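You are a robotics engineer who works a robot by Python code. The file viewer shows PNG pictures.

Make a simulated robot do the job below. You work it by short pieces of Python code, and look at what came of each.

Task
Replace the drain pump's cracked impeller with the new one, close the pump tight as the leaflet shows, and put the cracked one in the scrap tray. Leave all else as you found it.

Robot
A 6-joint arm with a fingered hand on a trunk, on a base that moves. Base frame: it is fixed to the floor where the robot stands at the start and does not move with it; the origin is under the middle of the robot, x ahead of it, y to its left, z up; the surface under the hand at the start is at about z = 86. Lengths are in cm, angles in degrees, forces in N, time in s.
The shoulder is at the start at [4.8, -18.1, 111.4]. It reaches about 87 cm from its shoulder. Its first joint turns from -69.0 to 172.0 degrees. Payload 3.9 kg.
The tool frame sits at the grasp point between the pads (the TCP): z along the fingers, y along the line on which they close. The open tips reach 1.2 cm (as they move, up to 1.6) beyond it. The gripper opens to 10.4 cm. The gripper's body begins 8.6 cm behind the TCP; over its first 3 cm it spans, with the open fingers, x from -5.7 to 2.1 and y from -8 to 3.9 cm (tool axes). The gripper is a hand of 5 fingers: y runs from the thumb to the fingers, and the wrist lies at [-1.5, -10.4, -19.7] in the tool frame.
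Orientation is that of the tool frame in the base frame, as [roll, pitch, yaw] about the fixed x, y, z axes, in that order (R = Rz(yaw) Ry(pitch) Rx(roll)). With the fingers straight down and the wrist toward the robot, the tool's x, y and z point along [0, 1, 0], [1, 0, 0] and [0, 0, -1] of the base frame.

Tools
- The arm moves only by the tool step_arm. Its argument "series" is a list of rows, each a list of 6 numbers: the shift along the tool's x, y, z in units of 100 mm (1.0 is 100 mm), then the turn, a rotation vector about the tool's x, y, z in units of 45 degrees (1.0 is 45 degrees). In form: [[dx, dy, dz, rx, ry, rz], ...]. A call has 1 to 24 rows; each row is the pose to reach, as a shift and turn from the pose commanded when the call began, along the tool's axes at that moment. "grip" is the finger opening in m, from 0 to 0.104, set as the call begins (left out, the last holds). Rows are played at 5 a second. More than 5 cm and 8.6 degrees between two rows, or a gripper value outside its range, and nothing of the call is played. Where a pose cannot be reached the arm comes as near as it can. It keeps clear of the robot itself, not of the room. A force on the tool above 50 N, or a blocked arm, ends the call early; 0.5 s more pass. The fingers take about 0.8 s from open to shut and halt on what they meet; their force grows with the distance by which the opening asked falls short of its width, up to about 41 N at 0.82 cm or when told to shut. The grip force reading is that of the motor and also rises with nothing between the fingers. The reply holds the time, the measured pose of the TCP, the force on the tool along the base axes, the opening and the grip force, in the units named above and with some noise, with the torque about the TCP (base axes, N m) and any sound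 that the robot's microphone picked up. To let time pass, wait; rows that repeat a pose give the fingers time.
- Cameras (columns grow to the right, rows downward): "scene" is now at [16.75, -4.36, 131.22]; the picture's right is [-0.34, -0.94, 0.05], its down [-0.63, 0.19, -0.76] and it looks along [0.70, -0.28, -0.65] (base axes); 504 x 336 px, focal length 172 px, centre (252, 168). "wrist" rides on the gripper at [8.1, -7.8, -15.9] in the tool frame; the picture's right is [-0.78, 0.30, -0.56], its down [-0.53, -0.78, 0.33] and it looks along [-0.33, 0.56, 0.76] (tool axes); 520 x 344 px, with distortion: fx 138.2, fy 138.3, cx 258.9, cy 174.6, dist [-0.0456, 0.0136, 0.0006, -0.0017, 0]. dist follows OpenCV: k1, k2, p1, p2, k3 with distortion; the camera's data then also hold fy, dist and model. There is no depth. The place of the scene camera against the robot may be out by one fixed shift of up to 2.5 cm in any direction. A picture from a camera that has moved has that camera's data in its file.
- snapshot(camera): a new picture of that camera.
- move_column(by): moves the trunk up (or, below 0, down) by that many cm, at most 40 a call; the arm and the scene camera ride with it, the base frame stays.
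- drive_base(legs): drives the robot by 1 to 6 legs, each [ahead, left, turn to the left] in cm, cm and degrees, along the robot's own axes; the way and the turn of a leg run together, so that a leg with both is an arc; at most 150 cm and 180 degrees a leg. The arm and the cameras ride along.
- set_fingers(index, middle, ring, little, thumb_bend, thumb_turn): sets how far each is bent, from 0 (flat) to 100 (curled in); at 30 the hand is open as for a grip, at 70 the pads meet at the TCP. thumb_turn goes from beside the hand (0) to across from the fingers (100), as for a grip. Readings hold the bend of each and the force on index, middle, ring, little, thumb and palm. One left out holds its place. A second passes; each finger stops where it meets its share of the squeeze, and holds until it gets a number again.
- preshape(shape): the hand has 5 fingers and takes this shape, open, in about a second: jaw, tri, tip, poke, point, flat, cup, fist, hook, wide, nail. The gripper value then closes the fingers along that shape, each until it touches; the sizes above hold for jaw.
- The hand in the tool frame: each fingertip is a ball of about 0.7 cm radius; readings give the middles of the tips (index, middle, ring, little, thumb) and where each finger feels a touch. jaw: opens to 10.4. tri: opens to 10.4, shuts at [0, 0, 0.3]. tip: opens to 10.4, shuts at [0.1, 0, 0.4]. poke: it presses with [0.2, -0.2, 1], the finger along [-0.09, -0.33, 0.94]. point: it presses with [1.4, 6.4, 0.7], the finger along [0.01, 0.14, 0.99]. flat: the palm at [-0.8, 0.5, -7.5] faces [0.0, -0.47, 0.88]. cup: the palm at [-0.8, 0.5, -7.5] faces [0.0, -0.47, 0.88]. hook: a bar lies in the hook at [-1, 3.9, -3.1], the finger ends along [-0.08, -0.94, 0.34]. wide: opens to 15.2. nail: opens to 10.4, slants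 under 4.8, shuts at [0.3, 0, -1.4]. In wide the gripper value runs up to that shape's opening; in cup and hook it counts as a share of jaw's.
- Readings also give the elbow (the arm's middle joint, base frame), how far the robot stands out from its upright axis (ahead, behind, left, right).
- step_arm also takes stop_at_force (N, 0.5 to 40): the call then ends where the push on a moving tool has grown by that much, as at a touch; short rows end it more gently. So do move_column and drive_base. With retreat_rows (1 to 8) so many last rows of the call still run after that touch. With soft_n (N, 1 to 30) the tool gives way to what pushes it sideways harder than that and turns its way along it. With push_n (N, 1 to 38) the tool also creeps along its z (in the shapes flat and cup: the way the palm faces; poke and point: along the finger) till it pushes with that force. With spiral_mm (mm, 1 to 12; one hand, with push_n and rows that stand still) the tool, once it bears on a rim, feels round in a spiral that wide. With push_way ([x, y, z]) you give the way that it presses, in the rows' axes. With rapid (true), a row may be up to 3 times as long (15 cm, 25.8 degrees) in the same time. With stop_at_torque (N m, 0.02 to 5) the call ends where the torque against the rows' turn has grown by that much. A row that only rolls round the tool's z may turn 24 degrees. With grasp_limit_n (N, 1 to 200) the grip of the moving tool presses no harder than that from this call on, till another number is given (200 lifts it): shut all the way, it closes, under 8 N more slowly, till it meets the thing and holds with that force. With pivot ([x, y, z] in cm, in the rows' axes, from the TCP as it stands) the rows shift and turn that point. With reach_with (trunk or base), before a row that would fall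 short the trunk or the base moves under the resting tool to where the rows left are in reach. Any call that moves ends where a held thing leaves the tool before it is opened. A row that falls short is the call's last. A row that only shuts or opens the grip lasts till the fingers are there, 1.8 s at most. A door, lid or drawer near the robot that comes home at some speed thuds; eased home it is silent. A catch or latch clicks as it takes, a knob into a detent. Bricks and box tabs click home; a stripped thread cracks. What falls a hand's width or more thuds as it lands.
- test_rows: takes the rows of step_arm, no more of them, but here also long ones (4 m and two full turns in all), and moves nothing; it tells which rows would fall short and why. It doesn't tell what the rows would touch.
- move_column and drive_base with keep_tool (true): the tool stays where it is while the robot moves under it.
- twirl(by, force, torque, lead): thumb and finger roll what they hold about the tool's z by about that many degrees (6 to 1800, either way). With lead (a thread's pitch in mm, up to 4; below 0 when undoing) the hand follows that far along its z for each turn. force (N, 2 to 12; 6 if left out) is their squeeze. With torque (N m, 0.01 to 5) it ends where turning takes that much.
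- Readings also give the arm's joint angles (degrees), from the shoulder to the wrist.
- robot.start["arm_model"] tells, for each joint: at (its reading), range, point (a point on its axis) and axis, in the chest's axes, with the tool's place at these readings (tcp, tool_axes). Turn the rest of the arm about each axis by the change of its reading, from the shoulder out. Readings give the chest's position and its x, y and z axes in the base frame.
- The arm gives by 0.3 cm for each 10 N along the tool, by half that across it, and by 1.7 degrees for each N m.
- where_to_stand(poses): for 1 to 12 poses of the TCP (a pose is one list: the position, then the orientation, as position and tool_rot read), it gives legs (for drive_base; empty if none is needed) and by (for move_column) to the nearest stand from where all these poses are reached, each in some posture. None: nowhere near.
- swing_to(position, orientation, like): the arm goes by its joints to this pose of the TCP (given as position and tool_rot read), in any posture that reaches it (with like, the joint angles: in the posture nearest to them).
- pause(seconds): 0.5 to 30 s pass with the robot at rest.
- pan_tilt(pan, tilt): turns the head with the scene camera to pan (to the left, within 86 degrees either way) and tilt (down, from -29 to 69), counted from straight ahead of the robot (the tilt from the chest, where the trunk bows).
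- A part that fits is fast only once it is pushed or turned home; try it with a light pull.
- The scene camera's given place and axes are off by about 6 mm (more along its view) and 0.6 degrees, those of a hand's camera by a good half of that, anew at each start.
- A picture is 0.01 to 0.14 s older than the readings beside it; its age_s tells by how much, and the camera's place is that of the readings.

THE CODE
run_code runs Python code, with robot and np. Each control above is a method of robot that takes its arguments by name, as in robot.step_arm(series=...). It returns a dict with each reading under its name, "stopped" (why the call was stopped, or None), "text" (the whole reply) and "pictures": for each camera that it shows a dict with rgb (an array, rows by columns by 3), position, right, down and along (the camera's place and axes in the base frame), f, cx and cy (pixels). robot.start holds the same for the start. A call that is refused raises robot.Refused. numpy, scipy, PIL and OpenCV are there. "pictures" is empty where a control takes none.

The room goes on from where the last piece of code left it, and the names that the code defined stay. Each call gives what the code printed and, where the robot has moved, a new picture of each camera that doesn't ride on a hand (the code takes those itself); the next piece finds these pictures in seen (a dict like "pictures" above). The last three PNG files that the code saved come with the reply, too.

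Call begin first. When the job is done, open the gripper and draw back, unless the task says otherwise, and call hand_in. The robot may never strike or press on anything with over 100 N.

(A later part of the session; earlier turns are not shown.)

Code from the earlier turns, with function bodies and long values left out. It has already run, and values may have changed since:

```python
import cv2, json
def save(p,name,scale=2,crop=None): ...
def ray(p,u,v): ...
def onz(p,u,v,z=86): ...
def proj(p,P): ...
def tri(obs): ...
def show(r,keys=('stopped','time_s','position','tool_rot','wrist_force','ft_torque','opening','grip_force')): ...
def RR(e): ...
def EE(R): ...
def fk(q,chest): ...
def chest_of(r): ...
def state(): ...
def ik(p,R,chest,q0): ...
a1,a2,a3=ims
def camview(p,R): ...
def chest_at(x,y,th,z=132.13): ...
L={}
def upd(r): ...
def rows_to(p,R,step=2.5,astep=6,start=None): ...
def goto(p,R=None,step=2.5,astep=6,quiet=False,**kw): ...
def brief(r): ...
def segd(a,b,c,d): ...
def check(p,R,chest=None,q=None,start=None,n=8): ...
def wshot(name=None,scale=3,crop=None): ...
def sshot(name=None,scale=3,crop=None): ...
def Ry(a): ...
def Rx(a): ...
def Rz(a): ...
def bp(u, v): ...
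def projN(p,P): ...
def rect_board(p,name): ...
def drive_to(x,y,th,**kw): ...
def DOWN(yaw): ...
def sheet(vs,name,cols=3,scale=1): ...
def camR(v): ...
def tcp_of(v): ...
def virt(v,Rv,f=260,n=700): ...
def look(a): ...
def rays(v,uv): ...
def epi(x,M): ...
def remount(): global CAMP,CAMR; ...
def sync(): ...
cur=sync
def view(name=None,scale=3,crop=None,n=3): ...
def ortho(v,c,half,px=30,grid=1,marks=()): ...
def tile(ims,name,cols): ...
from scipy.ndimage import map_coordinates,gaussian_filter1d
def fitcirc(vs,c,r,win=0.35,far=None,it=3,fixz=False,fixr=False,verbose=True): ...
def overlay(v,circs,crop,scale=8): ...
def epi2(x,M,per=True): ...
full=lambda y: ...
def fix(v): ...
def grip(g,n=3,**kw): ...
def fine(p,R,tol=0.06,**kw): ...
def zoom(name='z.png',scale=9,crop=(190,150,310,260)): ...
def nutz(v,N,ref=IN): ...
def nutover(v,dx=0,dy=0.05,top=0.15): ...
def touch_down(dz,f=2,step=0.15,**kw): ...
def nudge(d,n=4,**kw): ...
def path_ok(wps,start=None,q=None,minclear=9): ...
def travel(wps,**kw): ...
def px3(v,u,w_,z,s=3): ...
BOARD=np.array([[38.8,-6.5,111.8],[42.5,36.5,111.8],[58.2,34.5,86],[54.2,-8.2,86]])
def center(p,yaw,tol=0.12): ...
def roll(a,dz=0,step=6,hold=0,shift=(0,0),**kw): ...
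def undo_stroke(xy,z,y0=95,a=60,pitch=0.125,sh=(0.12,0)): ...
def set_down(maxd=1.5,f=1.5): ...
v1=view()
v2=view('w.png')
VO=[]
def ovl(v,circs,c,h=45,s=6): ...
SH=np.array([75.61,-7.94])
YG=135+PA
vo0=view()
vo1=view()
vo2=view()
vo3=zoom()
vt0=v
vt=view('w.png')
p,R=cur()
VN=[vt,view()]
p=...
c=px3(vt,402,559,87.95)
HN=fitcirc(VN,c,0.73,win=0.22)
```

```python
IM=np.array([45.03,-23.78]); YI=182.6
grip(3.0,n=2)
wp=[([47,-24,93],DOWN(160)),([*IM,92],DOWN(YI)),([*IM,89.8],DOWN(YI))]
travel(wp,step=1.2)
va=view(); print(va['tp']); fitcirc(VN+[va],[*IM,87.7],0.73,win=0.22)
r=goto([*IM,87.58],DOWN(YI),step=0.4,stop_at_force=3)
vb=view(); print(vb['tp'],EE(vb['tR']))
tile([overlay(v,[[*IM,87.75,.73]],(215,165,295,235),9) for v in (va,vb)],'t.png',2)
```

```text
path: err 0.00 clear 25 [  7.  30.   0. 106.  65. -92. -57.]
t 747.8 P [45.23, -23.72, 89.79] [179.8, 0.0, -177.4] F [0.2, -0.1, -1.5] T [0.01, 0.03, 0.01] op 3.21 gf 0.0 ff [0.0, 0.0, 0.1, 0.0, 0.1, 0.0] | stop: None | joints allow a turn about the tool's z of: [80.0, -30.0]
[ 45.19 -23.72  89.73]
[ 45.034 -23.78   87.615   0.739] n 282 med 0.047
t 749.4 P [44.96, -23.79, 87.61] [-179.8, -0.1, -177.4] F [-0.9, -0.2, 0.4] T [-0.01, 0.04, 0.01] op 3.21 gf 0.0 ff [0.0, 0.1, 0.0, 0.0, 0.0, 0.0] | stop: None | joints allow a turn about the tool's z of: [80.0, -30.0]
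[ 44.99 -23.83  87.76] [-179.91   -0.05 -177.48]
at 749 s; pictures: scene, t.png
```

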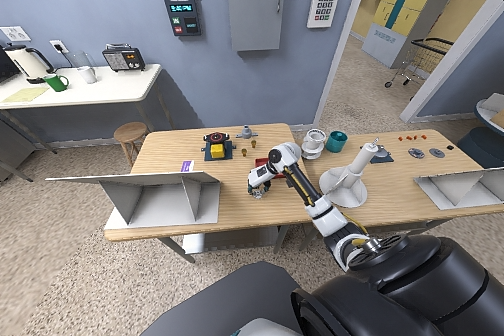

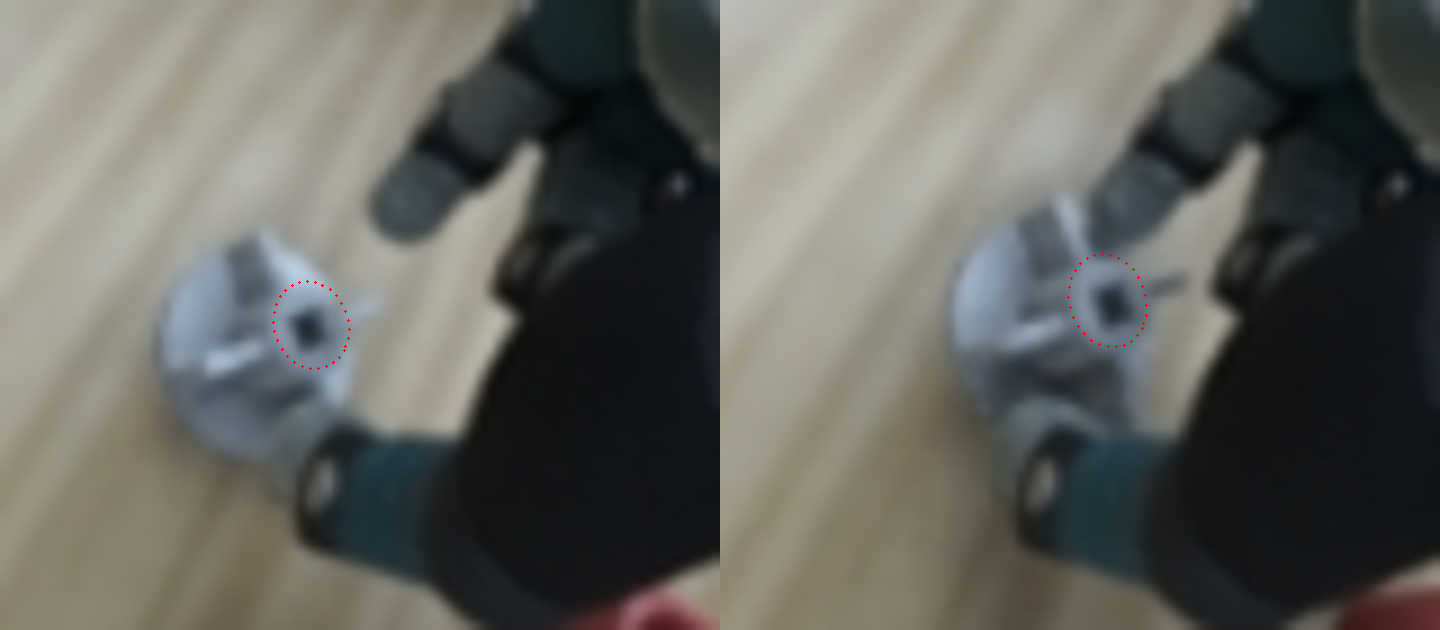

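```python
r=nudge([0,0,-0.15],stop_at_force=2.5)
r=grip(0,n=8,grasp_limit_n=4); brief(r)
r=grip(0,n=4,grasp_limit_n=10); brief(r)
vn1=view(); print(vn1['tp'],EE(vn1['tR']))
p,R=cur(); r=goto(p+[0,0,3],R,step=0.6)
vn2=view(n=5)
tile([overlay(v,[],(215,165,295,235),9) for v in (vn1,vn2,vo1,vo2)],'t.png',2)
```

```text
nudge [0, 0, -0.15] P [45.04, -23.76, 87.46] meanF [-0.54, -0.07, 0.31] T [-0.01, -0.01, 0.04] op 3.21 None
t 753.0 P [45.02, -23.75, 87.51] [-179.8, -0.1, -177.4] F [0.1, 0.0, 0.9] T [-0.02, 0.0, -0.01] op 0.9 gf 4.2 ff [4.1, 0.0, 0.1, 0.0, 3.7, 0.1] | stop: None | mean force: [0.07, -0.11, 0.8] / touch: [[0.0, 0.6, 0.46], -, -, -, [0.05, -0.92, 0.38]] / joints allow a turn about the tool's z of: [80.0, -30.0]
t 753.9 P [45.04, -23.75, 87.49] [-179.8, -0.1, -177.5] F [0.0, 0.1, 1.1] T [0.01, -0.01, -0.01] op 1.03 gf 10.0 ff [9.6, 0.0, 0.1, 0.0, 9.5, 0.0] | stop: None | mean force: [0.19, -0.04, 0.87] / touch: [[0.11, 0.58, 0.35], -, -, -, [-0.03, -0.9, 0.33]] / joints allow a turn about the tool's z of: [80.0, -30.0]
[ 44.98 -23.87  87.46] [-179.8    -0.11 -177.46]
t 755.4 P [45.05, -23.78, 90.42] [-179.8, 0.0, -177.5] F [-0.6, 0.2, -0.2] T [0.0, -0.01, 0.01] op 0.84 gf 10.2 ff [10.0, 0.0, 0.0, 0.0, 10.2, 0.1] | stop: None | touch: [[0.18, 0.59, 0.34], -, -, -, [0.1, -0.83, 0.22]] / joints allow a turn about the tool's z of: [80.0, -30.0]
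at 755 s; pictures: scene, t.png
```

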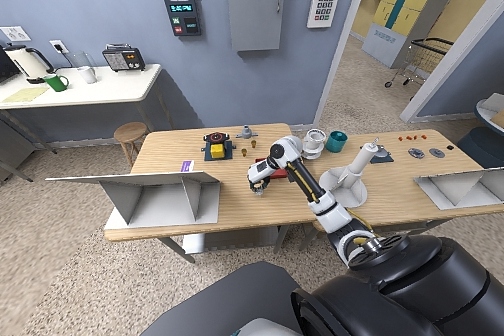

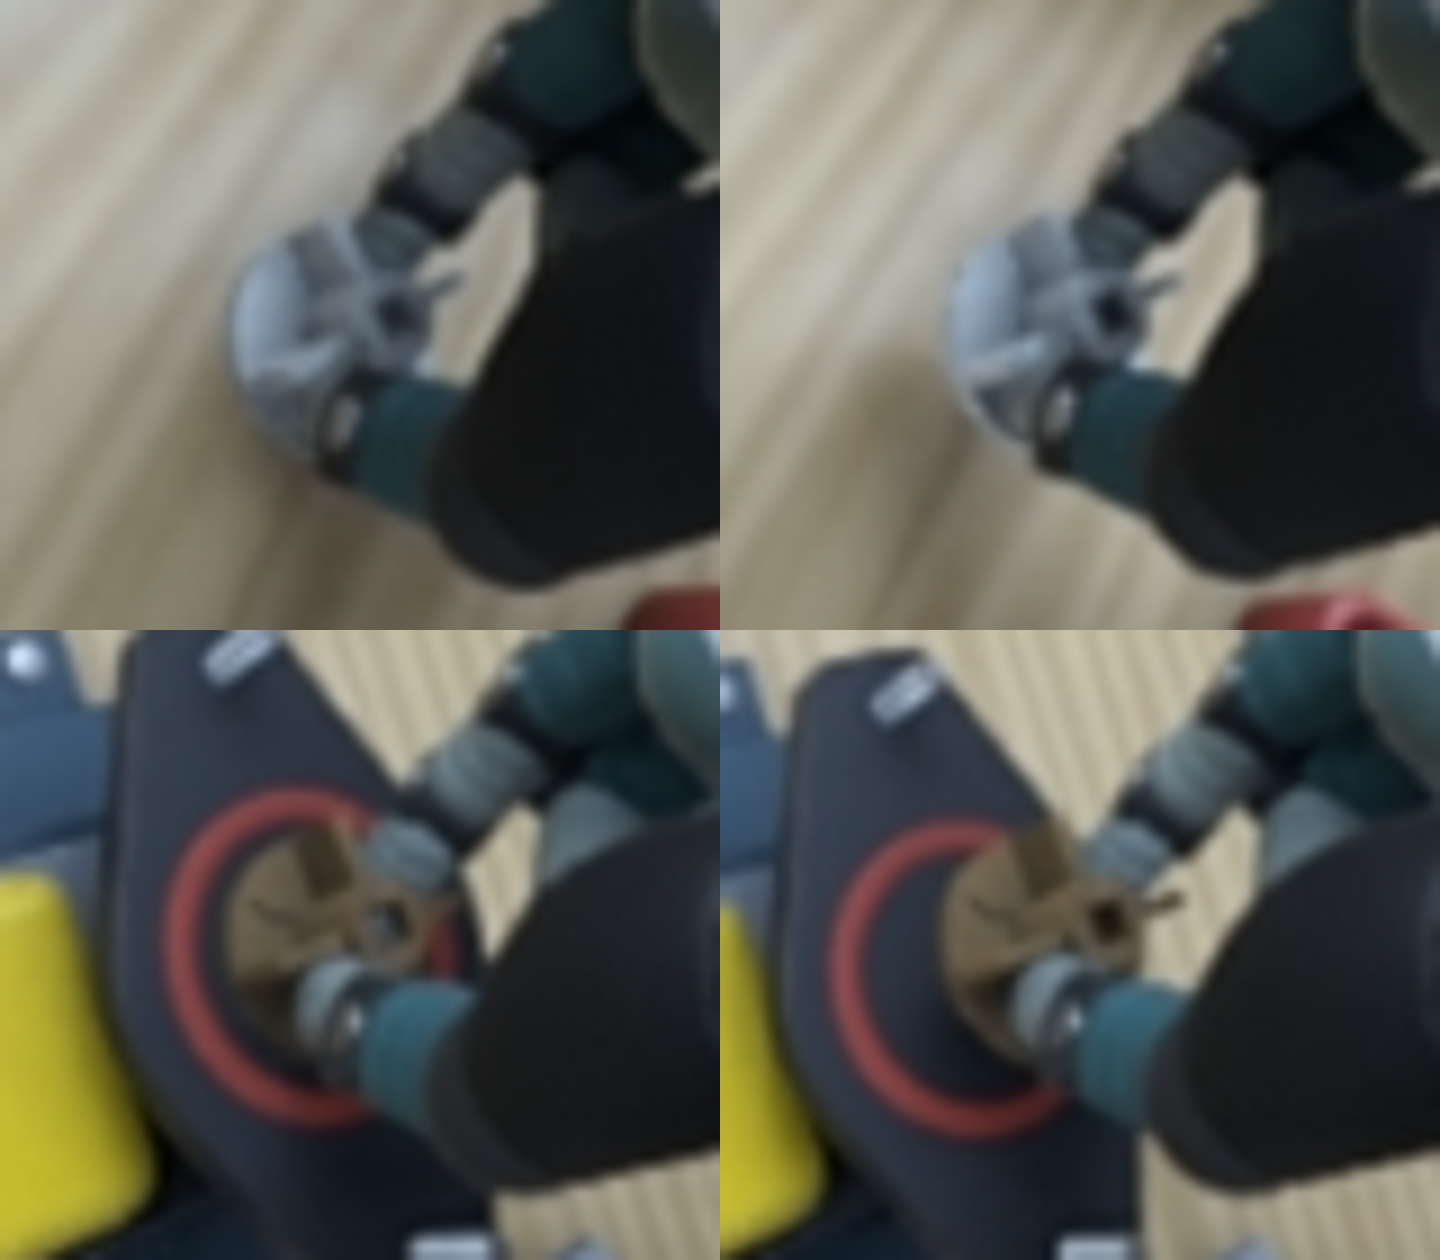

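```python
travel([([48,-25,95],DOWN(165)),([58,-35,102],DOWN(112))],step=1.5)
drive_to(8.5,-15.6,42)
robot.pan_tilt(pan=-40,tilt=45)
travel([([76,-13,102],DOWN(YG)),([*SH,102],DOWN(YG))],step=1.5)
vi1=view(n=5)
travel([([79.5,-9,100],DOWN(YG))],step=1.5)
vi2=view(n=5)
tile([overlay(v,[],(200,165,290,235),8) for v in (vi1,vi2)],'t.png',2)
```

```text
path: err 0.00 clear 26 [ 13.  45.   0. 107.  42. -78.  11.]
t 759.2 P [58.0, -34.99, 102.03] [179.8, 0.0, 111.9] F [0.0, 0.0, 1.1] T [-0.04, 0.02, -0.02] op 0.92 gf 10.2 ff [9.4, 0.0, 0.0, 0.0, 9.8, 0.0] | stop: None | touch: [[0.02, 0.56, 0.37], -, -, -, [-0.04, -0.89, 0.33]] / joints allow a turn about the tool's z of: [100.0, -80.0]
t 761.8 P [72.56, -14.25, 101.99] [179.8, 0.0, 133.8] F [-0.1, -0.6, -0.5] T [-0.01, 0.01, 0.02] op 0.91 gf 10.2 ff [9.4, 0.1, 0.0, 0.1, 9.7, 0.0] | stop: None | touch: [[0.12, 0.69, 0.42], -, -, -, [-0.02, -0.85, 0.32]]
[8.96, -15.77, 41.6]
path: err 0.00 clear 23 [ 28.  28.   0.  94.  29. -85.   1.]
t 765.5 P [75.76, -7.93, 102.1] [179.6, 0.1, 133.0] F [-0.4, -0.3, -1.0] T [0.0, 0.01, 0.01] op 0.85 gf 9.5 ff [9.4, 0.0, 0.0, 0.0, 9.3, 0.0] | stop: None | touch: [[0.1, 0.72, 0.41], -, -, -, [0.08, -0.81, 0.35]] / joints allow a turn about the tool's z of: [140.0, -90.0]
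path: err 0.00 clear 22 [ 32.  29.   0.  83.  31. -78.  -4.]
t 766.6 P [79.41, -9.1, 99.95] [179.9, -0.2, 132.6] F [0.5, -0.2, -0.3] T [0.01, 0.01, 0.01] op 0.84 gf 9.8 ff [9.3, 0.1, 0.0, 0.1, 9.4, 0.0] | stop: None | touch: [[0.07, 0.66, 0.44], -, -, -, [0.1, -0.78, 0.36]] / joints allow a turn about the tool's z of: [120.0, -60.0]
at 767 s; pictures: scene, t.png
```

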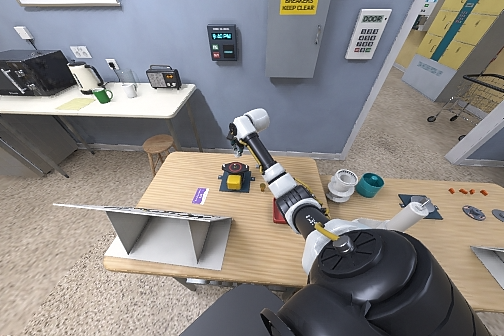

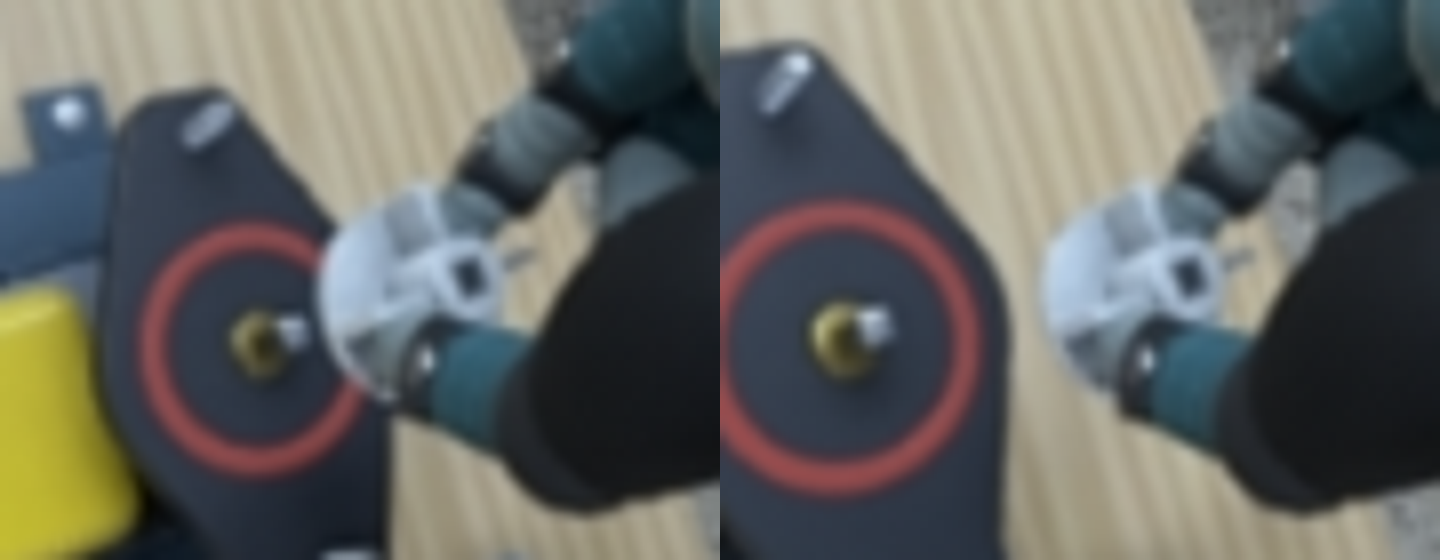

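```python
travel([([86,-13,99],DOWN(110)),([86,-13,95.5],DOWN(110))],step=1.2); robot.pause(seconds=0.5); vi3=view(n=6)
fitcirc([vi1,vi2,vi3],[*SH,93.85],2.8,win=0.22,fixz=True)
for v in (vi1,vi2,vi3): fitcirc([v],[*SH,93.85],2.8,win=0.22,fixz=True)
def toolview(v):
    # camera in a tool-fixed frame: x=-tool x ... (rotated so that z is up)
    Rm=np.diag([1,-1,-1.])@v['tR'].T
    d=dict(v); d.update(position=Rm@(v['position']-v['tp']),right=Rm@v['right'],down=Rm@v['down'],along=Rm@v['along']); return d
tv=[toolview(v) for v in (vi1,vi2,vi3)]
tile([ortho(vi3,[*SH,95.7],1.2,210,marks=[(*SH,.4)]),ortho(VO[1],[*SH,95.7],1.2,210,marks=[(*SH,.4)]),ortho(toolview(vo3),[0,0,0.27],2.4,105,marks=[(0,0,.73)])]+[ortho(t,[0,0,0.27],2.4,105,marks=[(0,0,.73)]) for t in tv]+[ortho(t,[0,0,-1.45],2.4,105,marks=[(0,0,1.88)]) for t in (toolview(vo3),tv[0],tv[2])],'t.png',3)
```

```text
path: err 0.00 clear 21 [ 38.  27.   0.  62.  16. -65.  10.]
t 769.3 P [85.89, -13.1, 95.54] [-179.9, 0.0, 109.8] F [-1.3, 0.4, 0.5] T [0.01, -0.05, 0.01] op 0.85 gf 10.2 ff [9.6, 0.0, 0.0, 0.0, 9.7, 0.0] | stop: None | touch: [[0.08, 0.71, 0.33], -, -, -, [-0.03, -0.8, 0.31]] / joints allow a turn about the tool's z of: [70.0, -50.0]
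[75.68  -7.934 93.85   2.807] n 140 med 0.039
[75.62  -7.996 93.85   2.826] n 44 med 0.015
[75.699 -7.95  93.85   2.796] n 48 med 0.015
[75.665 -7.859 93.85   2.809] n 48 med 0.0
at 770 s; pictures: scene, t.png
```

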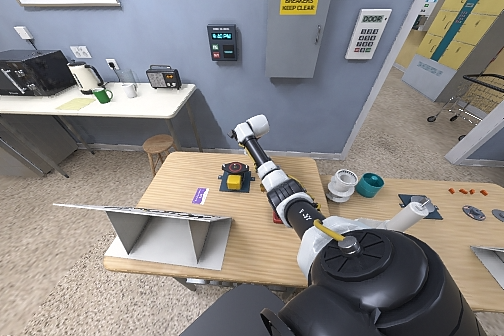

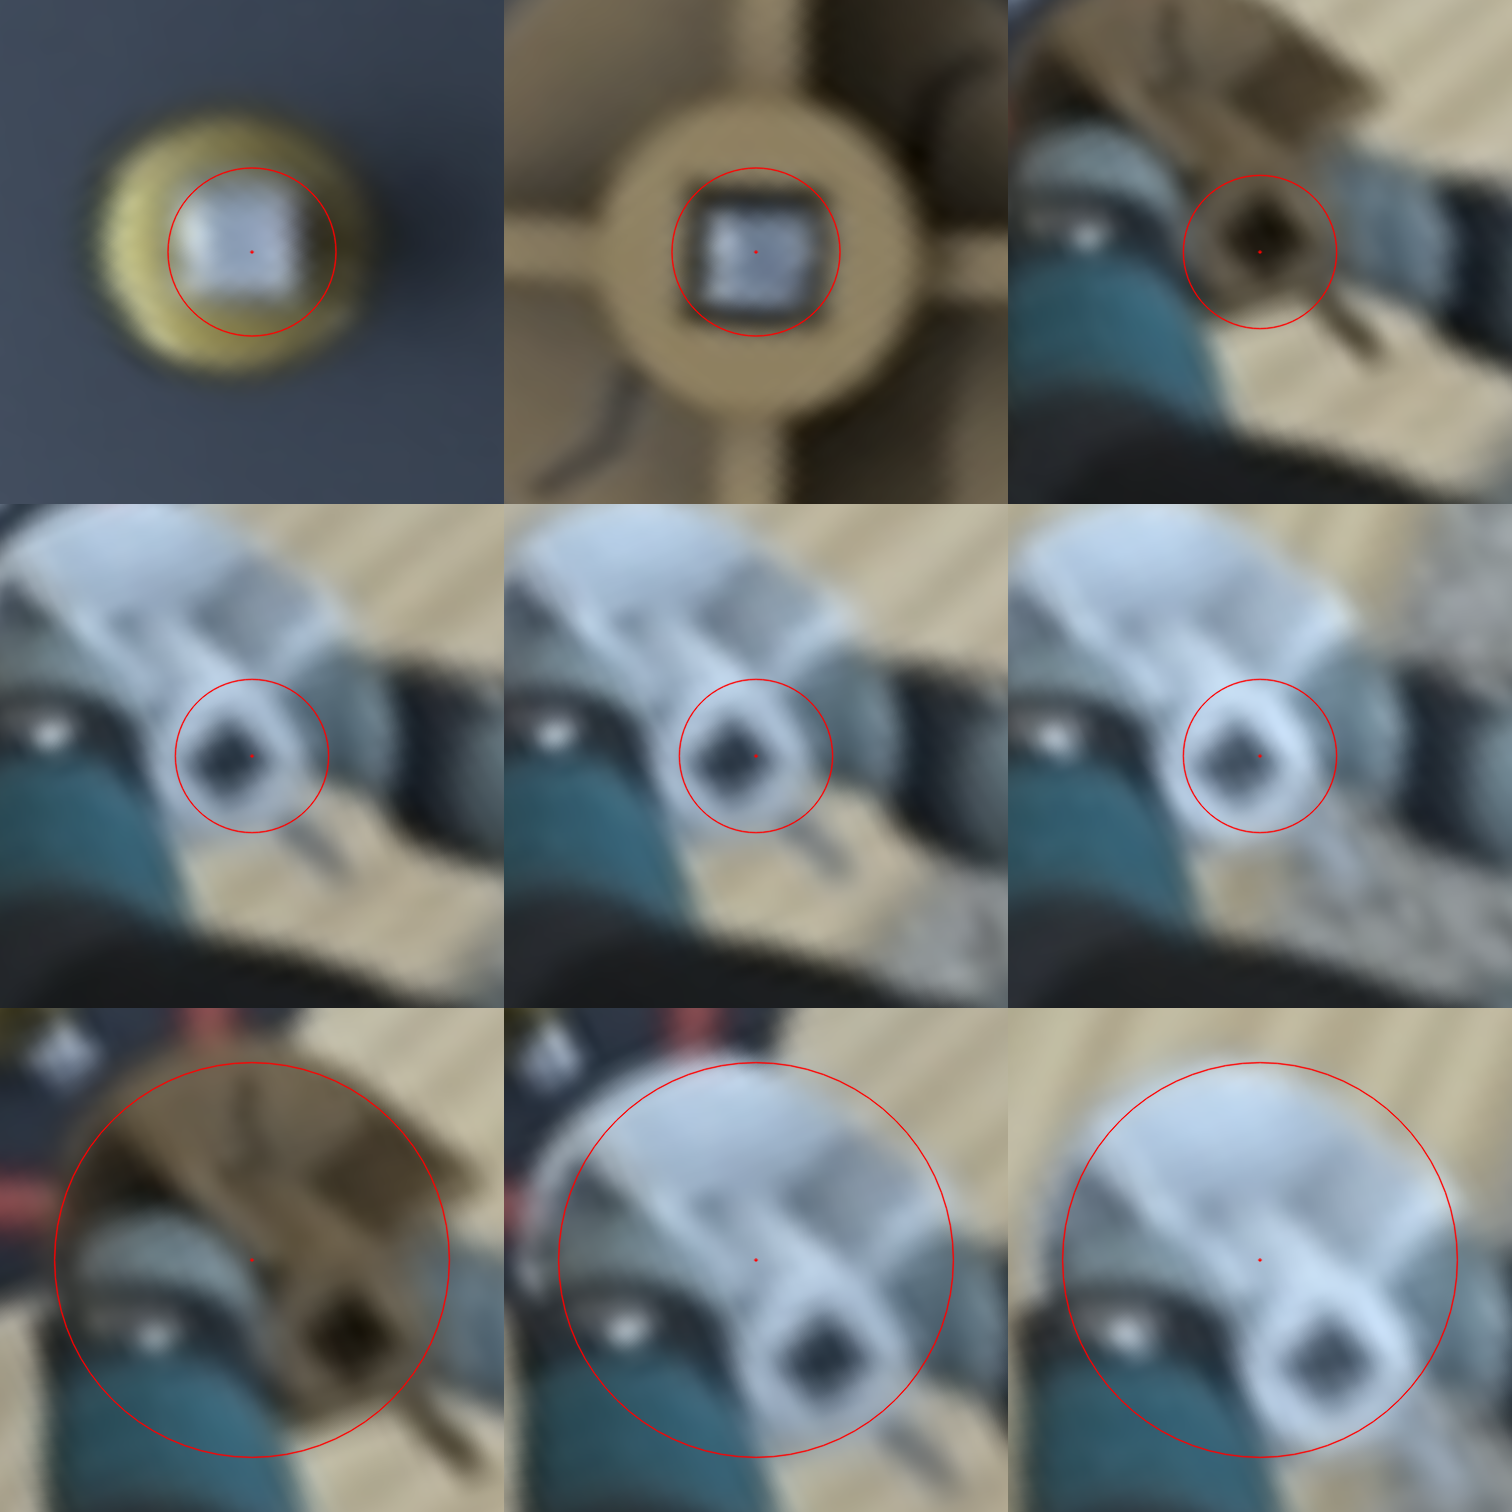

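```python
RINGC=np.array([75.645,-7.92])
def rel_err(v,off,target=None):
    rg=fitcirc([v],[*RINGC,93.85],2.8,win=0.25,fixz=True,fixr=True,verbose=False)
    axis=v['tp']+v['tR']@np.array(off)
    return rg[:2]-axis[:2],rg
OFFI=[-0.02,-0.21,1.6]
R=DOWN(YG); tgt=np.r_[RINGC,0]-R@np.array([OFFI[0],OFFI[1],0])
travel([([85,-12,100],DOWN(115)),([*tgt[:2],100],R),([*tgt[:2],98.0],R)],step=1.2)
for i in range(4):
    v=view(n=4); e,rg=rel_err(v,OFFI); print(v['tp'],EE(v['tR']),e,rg)
    if np.linalg.norm(e)<0.04: break
    nudge([e[0],e[1],0],n=3)
tile([overlay(v,[rg],(205,165,295,235),10)],'t.png',1)
```

```text
path: err 0.00 clear 21 [ 26.  27.   0.  90.  27. -79.  -1.]
t 774.3 P [75.79, -7.62, 98.16] [-179.8, 0.1, 132.6] F [0.3, 0.1, 0.5] T [-0.01, 0.03, -0.03] op 0.85 gf 9.9 ff [9.5, 0.0, 0.0, 0.1, 9.6, 0.1] | stop: None | touch: [[0.07, 0.69, 0.42], -, -, -, [-0.03, -0.78, 0.37]] / joints allow a turn about the tool's z of: [130.0, -80.0]
[75.68 -7.75 97.98] [-179.83    0.14  132.67] [-0.14  0.01] [75.4  -7.9  93.85  2.8 ]
nudge [np.float64(-0.1400005772590447), np.float64(0.011913456202641726), 0] P [75.75, -7.66, 98.17] meanF [-0.23, 0.24, -0.23] T [-0.05, 0.0, -0.02] op 0.85 None
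[75.63 -7.79 97.99] [-179.82    0.11  132.67] [-0.09  0.06] [75.4  -7.89 93.85  2.8 ]
nudge [np.float64(-0.09250410279453547), np.float64(0.060297540130854976), 0] P [75.67, -7.67, 98.03] meanF [0.18, 0.04, -0.06] T [0.04, 0.0, 0.02] op 0.85 None
[75.57 -7.69 97.91] [-179.85    0.19  132.67] [ 0.04 -0.02] [75.47 -7.87 93.85  2.8 ]
nudge [np.float64(0.04097376194225433), np.float64(-0.016703266827313712), 0] P [75.72, -7.69, 98.03] meanF [-0.08, 0.16, -0.16] T [0.0, 0.01, -0.03] op 0.85 None
[75.68 -7.72 97.92] [-179.82    0.13  132.6 ] [-0.  0.] [75.54 -7.89 93.85  2.8 ]
at 776 s; pictures: scene, t.png
```

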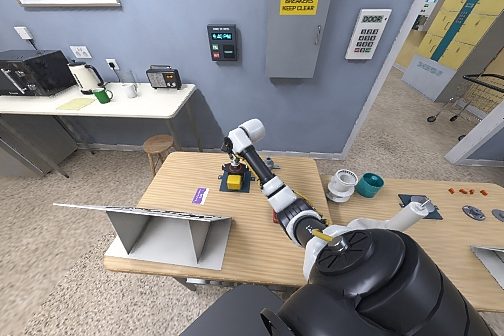

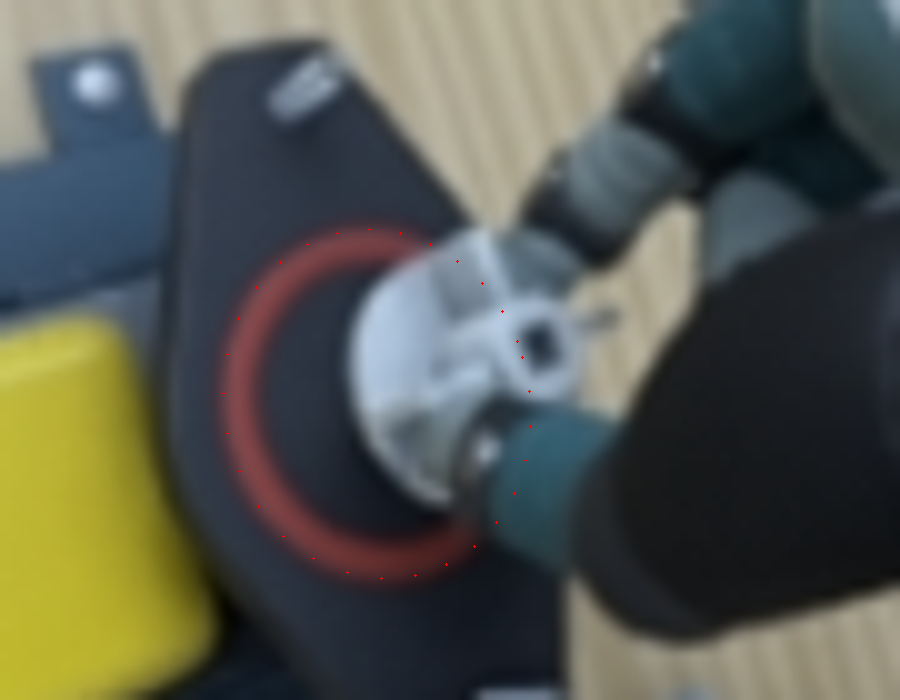

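```python
def ringfit(v,z=93.85,c0=RINGC):
    red=v['rgb'][...,0].astype(float)-v['rgb'][...,1]*1.25
    c=np.array(c0,float);th=np.linspace(0,2*np.pi,90,endpoint=False);t=np.linspace(1.95,3.15,61)
    for it in range(3):
        P=np.zeros((90,61,3));P[...,0]=c[0]+np.cos(th)[:,None]*t;P[...,1]=c[1]+np.sin(th)[:,None]*t;P[...,2]=z
        mx,my=projN(v,P);pr=map_coordinates(red,[my,mx],order=3);br=map_coordinates(v['rgb'][...,1].astype(float),[my,mx],order=1)
        ok=(pr.max(1)>0.6*pr.max())&(br.max(1)<110)&(pr[:,0]<0)&(pr[:,-1]<0)
        w_=np.clip(pr[ok],0,None);rm=(w_*t).sum(1)/w_.sum(1)
        A=np.c_[np.cos(th[ok]),np.sin(th[ok])]
        d=np.linalg.lstsq(A,rm-2.55,rcond=None)[0];c+=d
    return c,ok.sum(),np.std(rm-2.55-A@d).round(3),np.mean(rm).round(3)
def hubc(v,z):
    # centre of the dark bore on the plane z (world), darkness weighted
    c=v['tp']+v['tR']@np.array([0,-0.05,0]);c[2]=z
    for it in range(4):
        t=np.linspace(-.5,.5,41);X,Y=np.meshgrid(t,t);P=np.stack([c[0]+X,c[1]+Y,z+0*X],-1);mx,my=projN(v,P)
        g=map_coordinates(v['rgb'].mean(2),[my,mx],order=3);m=X**2+Y**2<.25;w_=np.clip(np.percentile(g[m],60)-g,0,None)*m
        c[0]+=(w_*X).sum()/w_.sum();c[1]+=(w_*Y).sum()/w_.sum()
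    return c[:2]
for n_,v_ in (('full',vi3),('full',vi2),('full',vi1),('old seated',vo0),('old seated',vo1),('old lifted',vo2),('now',v)):
    print(n_,np.array2string(ringfit(v_)[0],precision=3),ringfit(v_)[1:],'tcp',v_['tp'])
print('old lifted hub',hubc(vo2,vo2['tp'][2]+0.27),'now hub',hubc(v,v['tp'][2]+0.27))
```

```text
full [75.665 -7.865] (np.int64(90), np.float64(0.003), np.float64(2.569)) tcp [ 86.   -12.94  95.62]
full [75.706 -7.959] (np.int64(90), np.float64(0.005), np.float64(2.542)) tcp [79.6  -9.06 99.84]
full [75.618 -8.013] (np.int64(69), np.float64(0.004), np.float64(2.551)) tcp [ 75.79  -7.96 102.05]
old seated [75.609 -7.925] (np.int64(40), np.float64(0.006), np.float64(2.549)) tcp [75.5 -8.1 95.9]
old seated [75.504 -7.933] (np.int64(49), np.float64(0.017), np.float64(2.542)) tcp [75.58 -7.99 95.62]
old lifted [75.595 -7.907] (np.int64(53), np.float64(0.012), np.float64(2.543)) tcp [75.66 -7.98 97.8 ]
now [75.562 -7.904] (np.int64(51), np.float64(0.01), np.float64(2.544)) tcp [75.68 -7.72 97.92]
old lifted hub [75.58 -7.85] now hub [75.62 -7.92]
at 776 s; pictures: none, as the robot has not moved
```

```python
def down_rows(d,step=0.08,f=2.5,**kw):
    n=int(np.ceil(d/step)); t=RR(L['r']['tool_rot']).T@np.array([0,0,-1.])/10
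    r=upd(robot.step_arm(series=[[float(x) for x in np.r_[t*d*k/n,0,0,0]] for k in range(1,n+1)],stop_at_force=f,**kw)); brief(r); return r
nudge([-0.04,0.03,0],n=2)
r=down_rows(1.2)
v=view(n=4); print(v['tp'],ringfit(v),hubc(v,v['tp'][2]+0.27))
tile([overlay(v,[],(205,165,295,235),10)],'t.png',1)
```

```text
nudge [-0.04, 0.03, 0] P [75.72, -7.69, 98.03] meanF None T [-0.01, -0.01, 0.0] op 0.85 None
t 780.2 P [75.76, -7.62, 96.81] [-179.8, 0.0, 132.6] F [-0.4, 1.2, 0.2] T [0.04, 0.02, 0.03] op 0.86 gf 10.1 ff [9.9, 0.0, 0.0, 0.1, 10.3, 0.1] | stop: None | touch: [[-0.03, 0.69, 0.39], -, -, -, [0.02, -0.85, 0.39]] / joints allow a turn about the tool's z of: [130.0, -80.0]
[75.72 -7.8  96.8 ] (array([75.61, -8.01]), np.int64(46), np.float64(0.008), np.float64(2.548)) [75.71 -8.02]
at 780 s; pictures: scene, t.png
```

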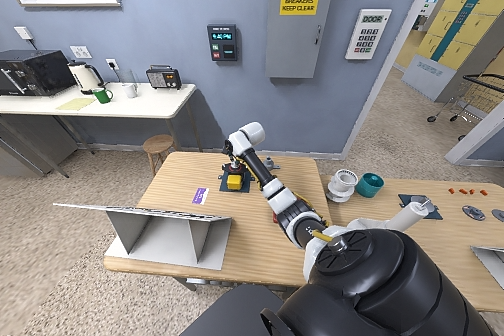

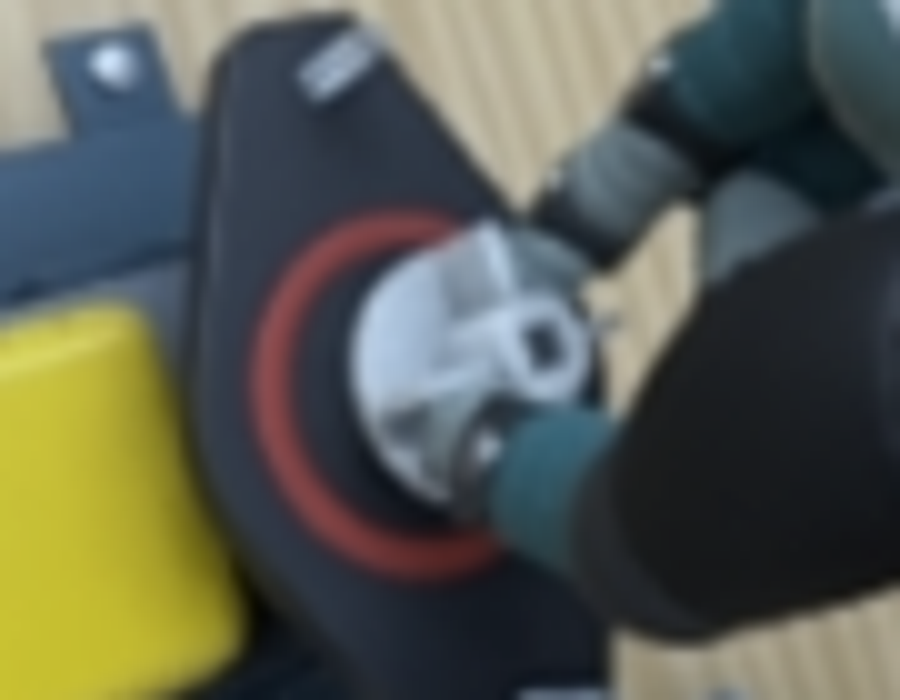

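```python
r=down_rows(1.5,f=3)
for i in range(4):
    r=nudge([0,0,-0.07])
    if r['mean force'][2]>3: break
v=view(n=4); print(v['tp'],ringfit(v),hubc(v,96.05))
tile([overlay(x,[],(205,165,295,235),8) for x in (v,vo1)],'t.png',2)
```

```text
t 784.4 P [75.7, -7.73, 95.83] [-179.9, 0.0, 132.6] F [-1.9, 1.5, 0.2] T [0.04, 0.0, -0.02] op 0.97 gf 10.0 ff [9.6, 0.1, 0.0, 0.0, 10.0, 0.0] | stop: stopped in row 18: the force on the tool changed by as much as was asked; the commanded pose now lies on the row's line, as far along as the tool got | touch: [[0.04, 0.64, 0.38], -, -, -, [-0.07, -0.68, 0.27]] / joints allow a turn about the tool's z of: [130.0, -80.0] / stopped in row 18: the force on the tool changed by as much as was asked; the commanded pose now lies on the row's line, as far along as the tool got
nudge [0, 0, -0.07] P [75.7, -7.72, 95.82] meanF [-1.59, 1.47, 1.7] T [0.0, -0.02, 0.02] op 0.97 None
nudge [0, 0, -0.07] P [75.7, -7.72, 95.81] meanF [-1.68, 1.51, 3.3] T [0.05, 0.02, -0.03] op 0.97 None
[75.68 -7.77 95.78] (array([75.66, -8.04]), np.int64(43), np.float64(0.008), np.float64(2.551)) [75.71 -8.04]
at 786 s; pictures: scene, t.png
```

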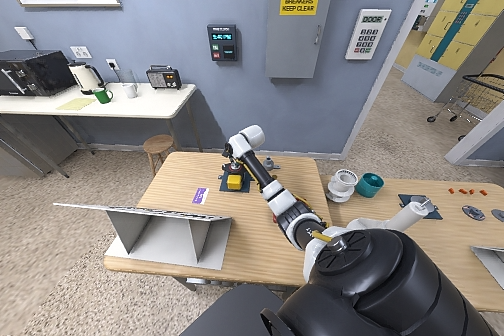

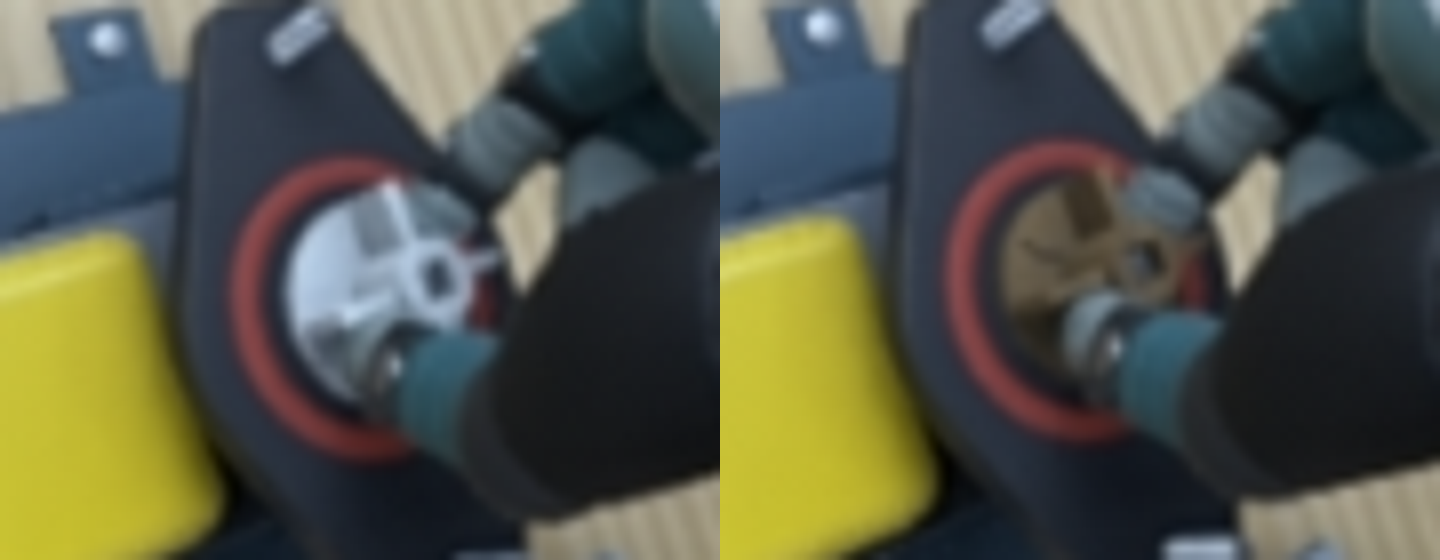

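```python
nudge([-0.06,0.06,0.05]); grip(3.2,n=4)
p,R=cur(); goto(p+[0,0,4.5],R,step=1,stop_at_force=4)
VS=[view(n=4)]
for p,yaw in (([86,-13,99],110),([86,-13,95],110),([84,-17,98],125),([84.06,-23.51,96.75],140)):
    travel([(p,DOWN(yaw))],step=1.2); robot.pause(seconds=0.5); VS.append(view(n=5))
fitcirc(VS,[*SH,96.05],0.73,win=0.2); fitcirc(VS,[*SH,93.85],2.8,win=0.22)
tile([ovl(x,[[*SH,96.05,.73]],[*SH,95],h=42,s=6) for x in (VS[2],VS[4],v2)],'t.png',3)
```

```text
nudge [-0.06, 0.06, 0.05] P [75.69, -7.68, 95.81] meanF [-1.5, 0.7, 2.48] T [0.0, -0.01, -0.02] op 0.97 None
t 790.9 P [75.74, -7.63, 100.16] [-179.8, 0.2, 132.5] F [0.1, 0.0, 0.4] T [0.0, 0.0, 0.01] op 3.47 gf 0.0 ff [0.0, 0.0, 0.0, 0.0, 0.1, 0.0] | stop: None | joints allow a turn about the tool's z of: [140.0, -80.0]
path: err 0.00 clear 21 [ 39.  28.   0.  66.  16. -71.  10.]
t 793.4 P [86.14, -12.93, 98.99] [179.6, -0.2, 110.2] F [0.3, -0.6, -0.4] T [-0.03, 0.03, -0.02] op 3.47 gf 0.1 ff [0.0, 0.0, 0.0, 0.1, 0.0, 0.1] | stop: None | joints allow a turn about the tool's z of: [80.0, -50.0]
path: err 0.00 clear 21 [ 38.  27.   0.  61.  16. -65.  10.]
t 795.6 P [86.0, -13.25, 95.03] [-179.9, 0.3, 109.8] F [0.6, 0.0, -0.8] T [0.0, 0.04, 0.03] op 3.47 gf 0.0 ff [0.1, 0.0, 0.0, 0.0, 0.0, 0.1] | stop: None | joints allow a turn about the tool's z of: [70.0, -40.0]
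path: err 0.00 clear 23 [ 30.  38.   0.  74.  36. -70.  -3.]
t 797.7 P [83.97, -17.13, 97.97] [180.0, 0.3, 124.9] F [-0.2, 0.0, -0.2] T [0.01, 0.05, 0.01] op 3.47 gf 0.0 ff [0.1, 0.0, 0.1, 0.0, 0.1, 0.0] | stop: None | joints allow a turn about the tool's z of: [110.0, -50.0]
path: err 0.00 clear 27 [ 28.  48.   0.  68.  58. -68. -26.]
t 799.7 P [84.0, -23.4, 96.97] [180.0, -0.2, 140.1] F [0.0, -0.2, -0.4] T [-0.03, 0.03, 0.02] op 3.47 gf 0.0 ff [0.0, 0.0, 0.1, 0.0, 0.1, 0.0] | stop: None | joints allow a turn about the tool's z of: [130.0, -30.0]
[75.639 -7.871 95.848  0.766] n 236 med 0.029
[75.655 -7.846 93.628  2.826] n 236 med 0.033
at 800 s; pictures: scene, t.png
```

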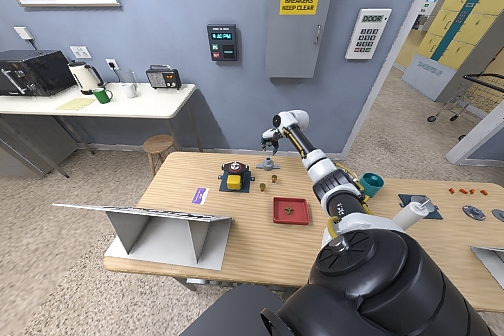

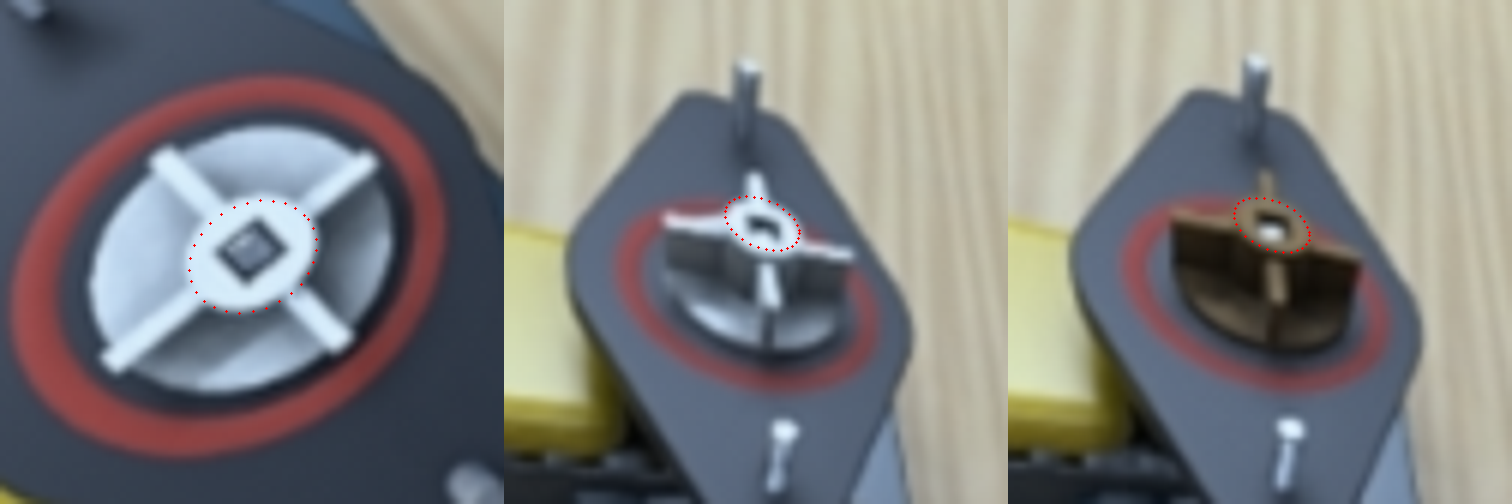

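```python
c=fitcirc([VS[3],VS[4],v1,v2,vt0],[84.1,-23.6,91.65],0.98,win=0.3)
def holes(v,guess,z,rad=0.55):
    out=[]
    for g in guess:
        c=np.array(g,float)
        for it in range(5):
            t=np.linspace(-rad,rad,41);X,Y=np.meshgrid(t,t);P=np.stack([c[0]+X,c[1]+Y,z+0*X],-1);mx,my=projN(v,P)
            gg=map_coordinates(v['rgb'][...,2].astype(float),[my,mx],order=3);m=X**2+Y**2<rad**2;w_=np.clip(np.percentile(gg[m],65)-gg,0,None)*m
            c[0]+=(w_*X).sum()/w_.sum();c[1]+=(w_*Y).sum()/w_.sum()
        out.append(c)
    return np.array(out)
tile([ortho(x,[c[0],c[1],86.75],7.5,34) for x in (VS[3],VS[4],v2)],'t.png',3)
CI=c[:3].copy()
grip(4.2,n=2)
travel([([*CI[:2],93.5],DOWN(140))],step=1)
r=goto([*CI[:2],90.68],DOWN(140),step=0.5,stop_at_force=3)
v=zoom(crop=(180,130,320,270),scale=7); print(v['tp'],fitcirc([v],CI,0.98,win=0.3,fixz=True,fixr=True))
```

```text
[ 83.799 -23.754  91.838   0.984] n 152 med 0.024
path: err 0.00 clear 29 [ 27.  46.   0.  65.  58. -65. -29.]
t 802.1 P [83.84, -23.74, 93.36] [-179.9, -0.2, 140.1] F [0.0, 0.0, -0.8] T [0.0, 0.0, -0.01] op 4.16 gf 0.2 ff [0.0, 0.1, 0.0, 0.1, 0.0, 0.1] | stop: None | joints allow a turn about the tool's z of: [130.0, -20.0]
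t 803.7 P [83.8, -23.78, 90.79] [180.0, -0.2, 140.1] F [-0.8, 0.6, 0.4] T [-0.02, 0.04, -0.03] op 4.16 gf 0.0 ff [0.0, 0.0, 0.0, 0.0, 0.1, 0.0] | stop: None | joints allow a turn about the tool's z of: [120.0, -20.0]
[ 83.868 -23.762  91.838   0.98 ] n 25 med 0.001
[ 83.89 -23.8   90.66] [ 83.87 -23.76  91.84   0.98]
at 804 s; pictures: scene, t.png, z.png
```

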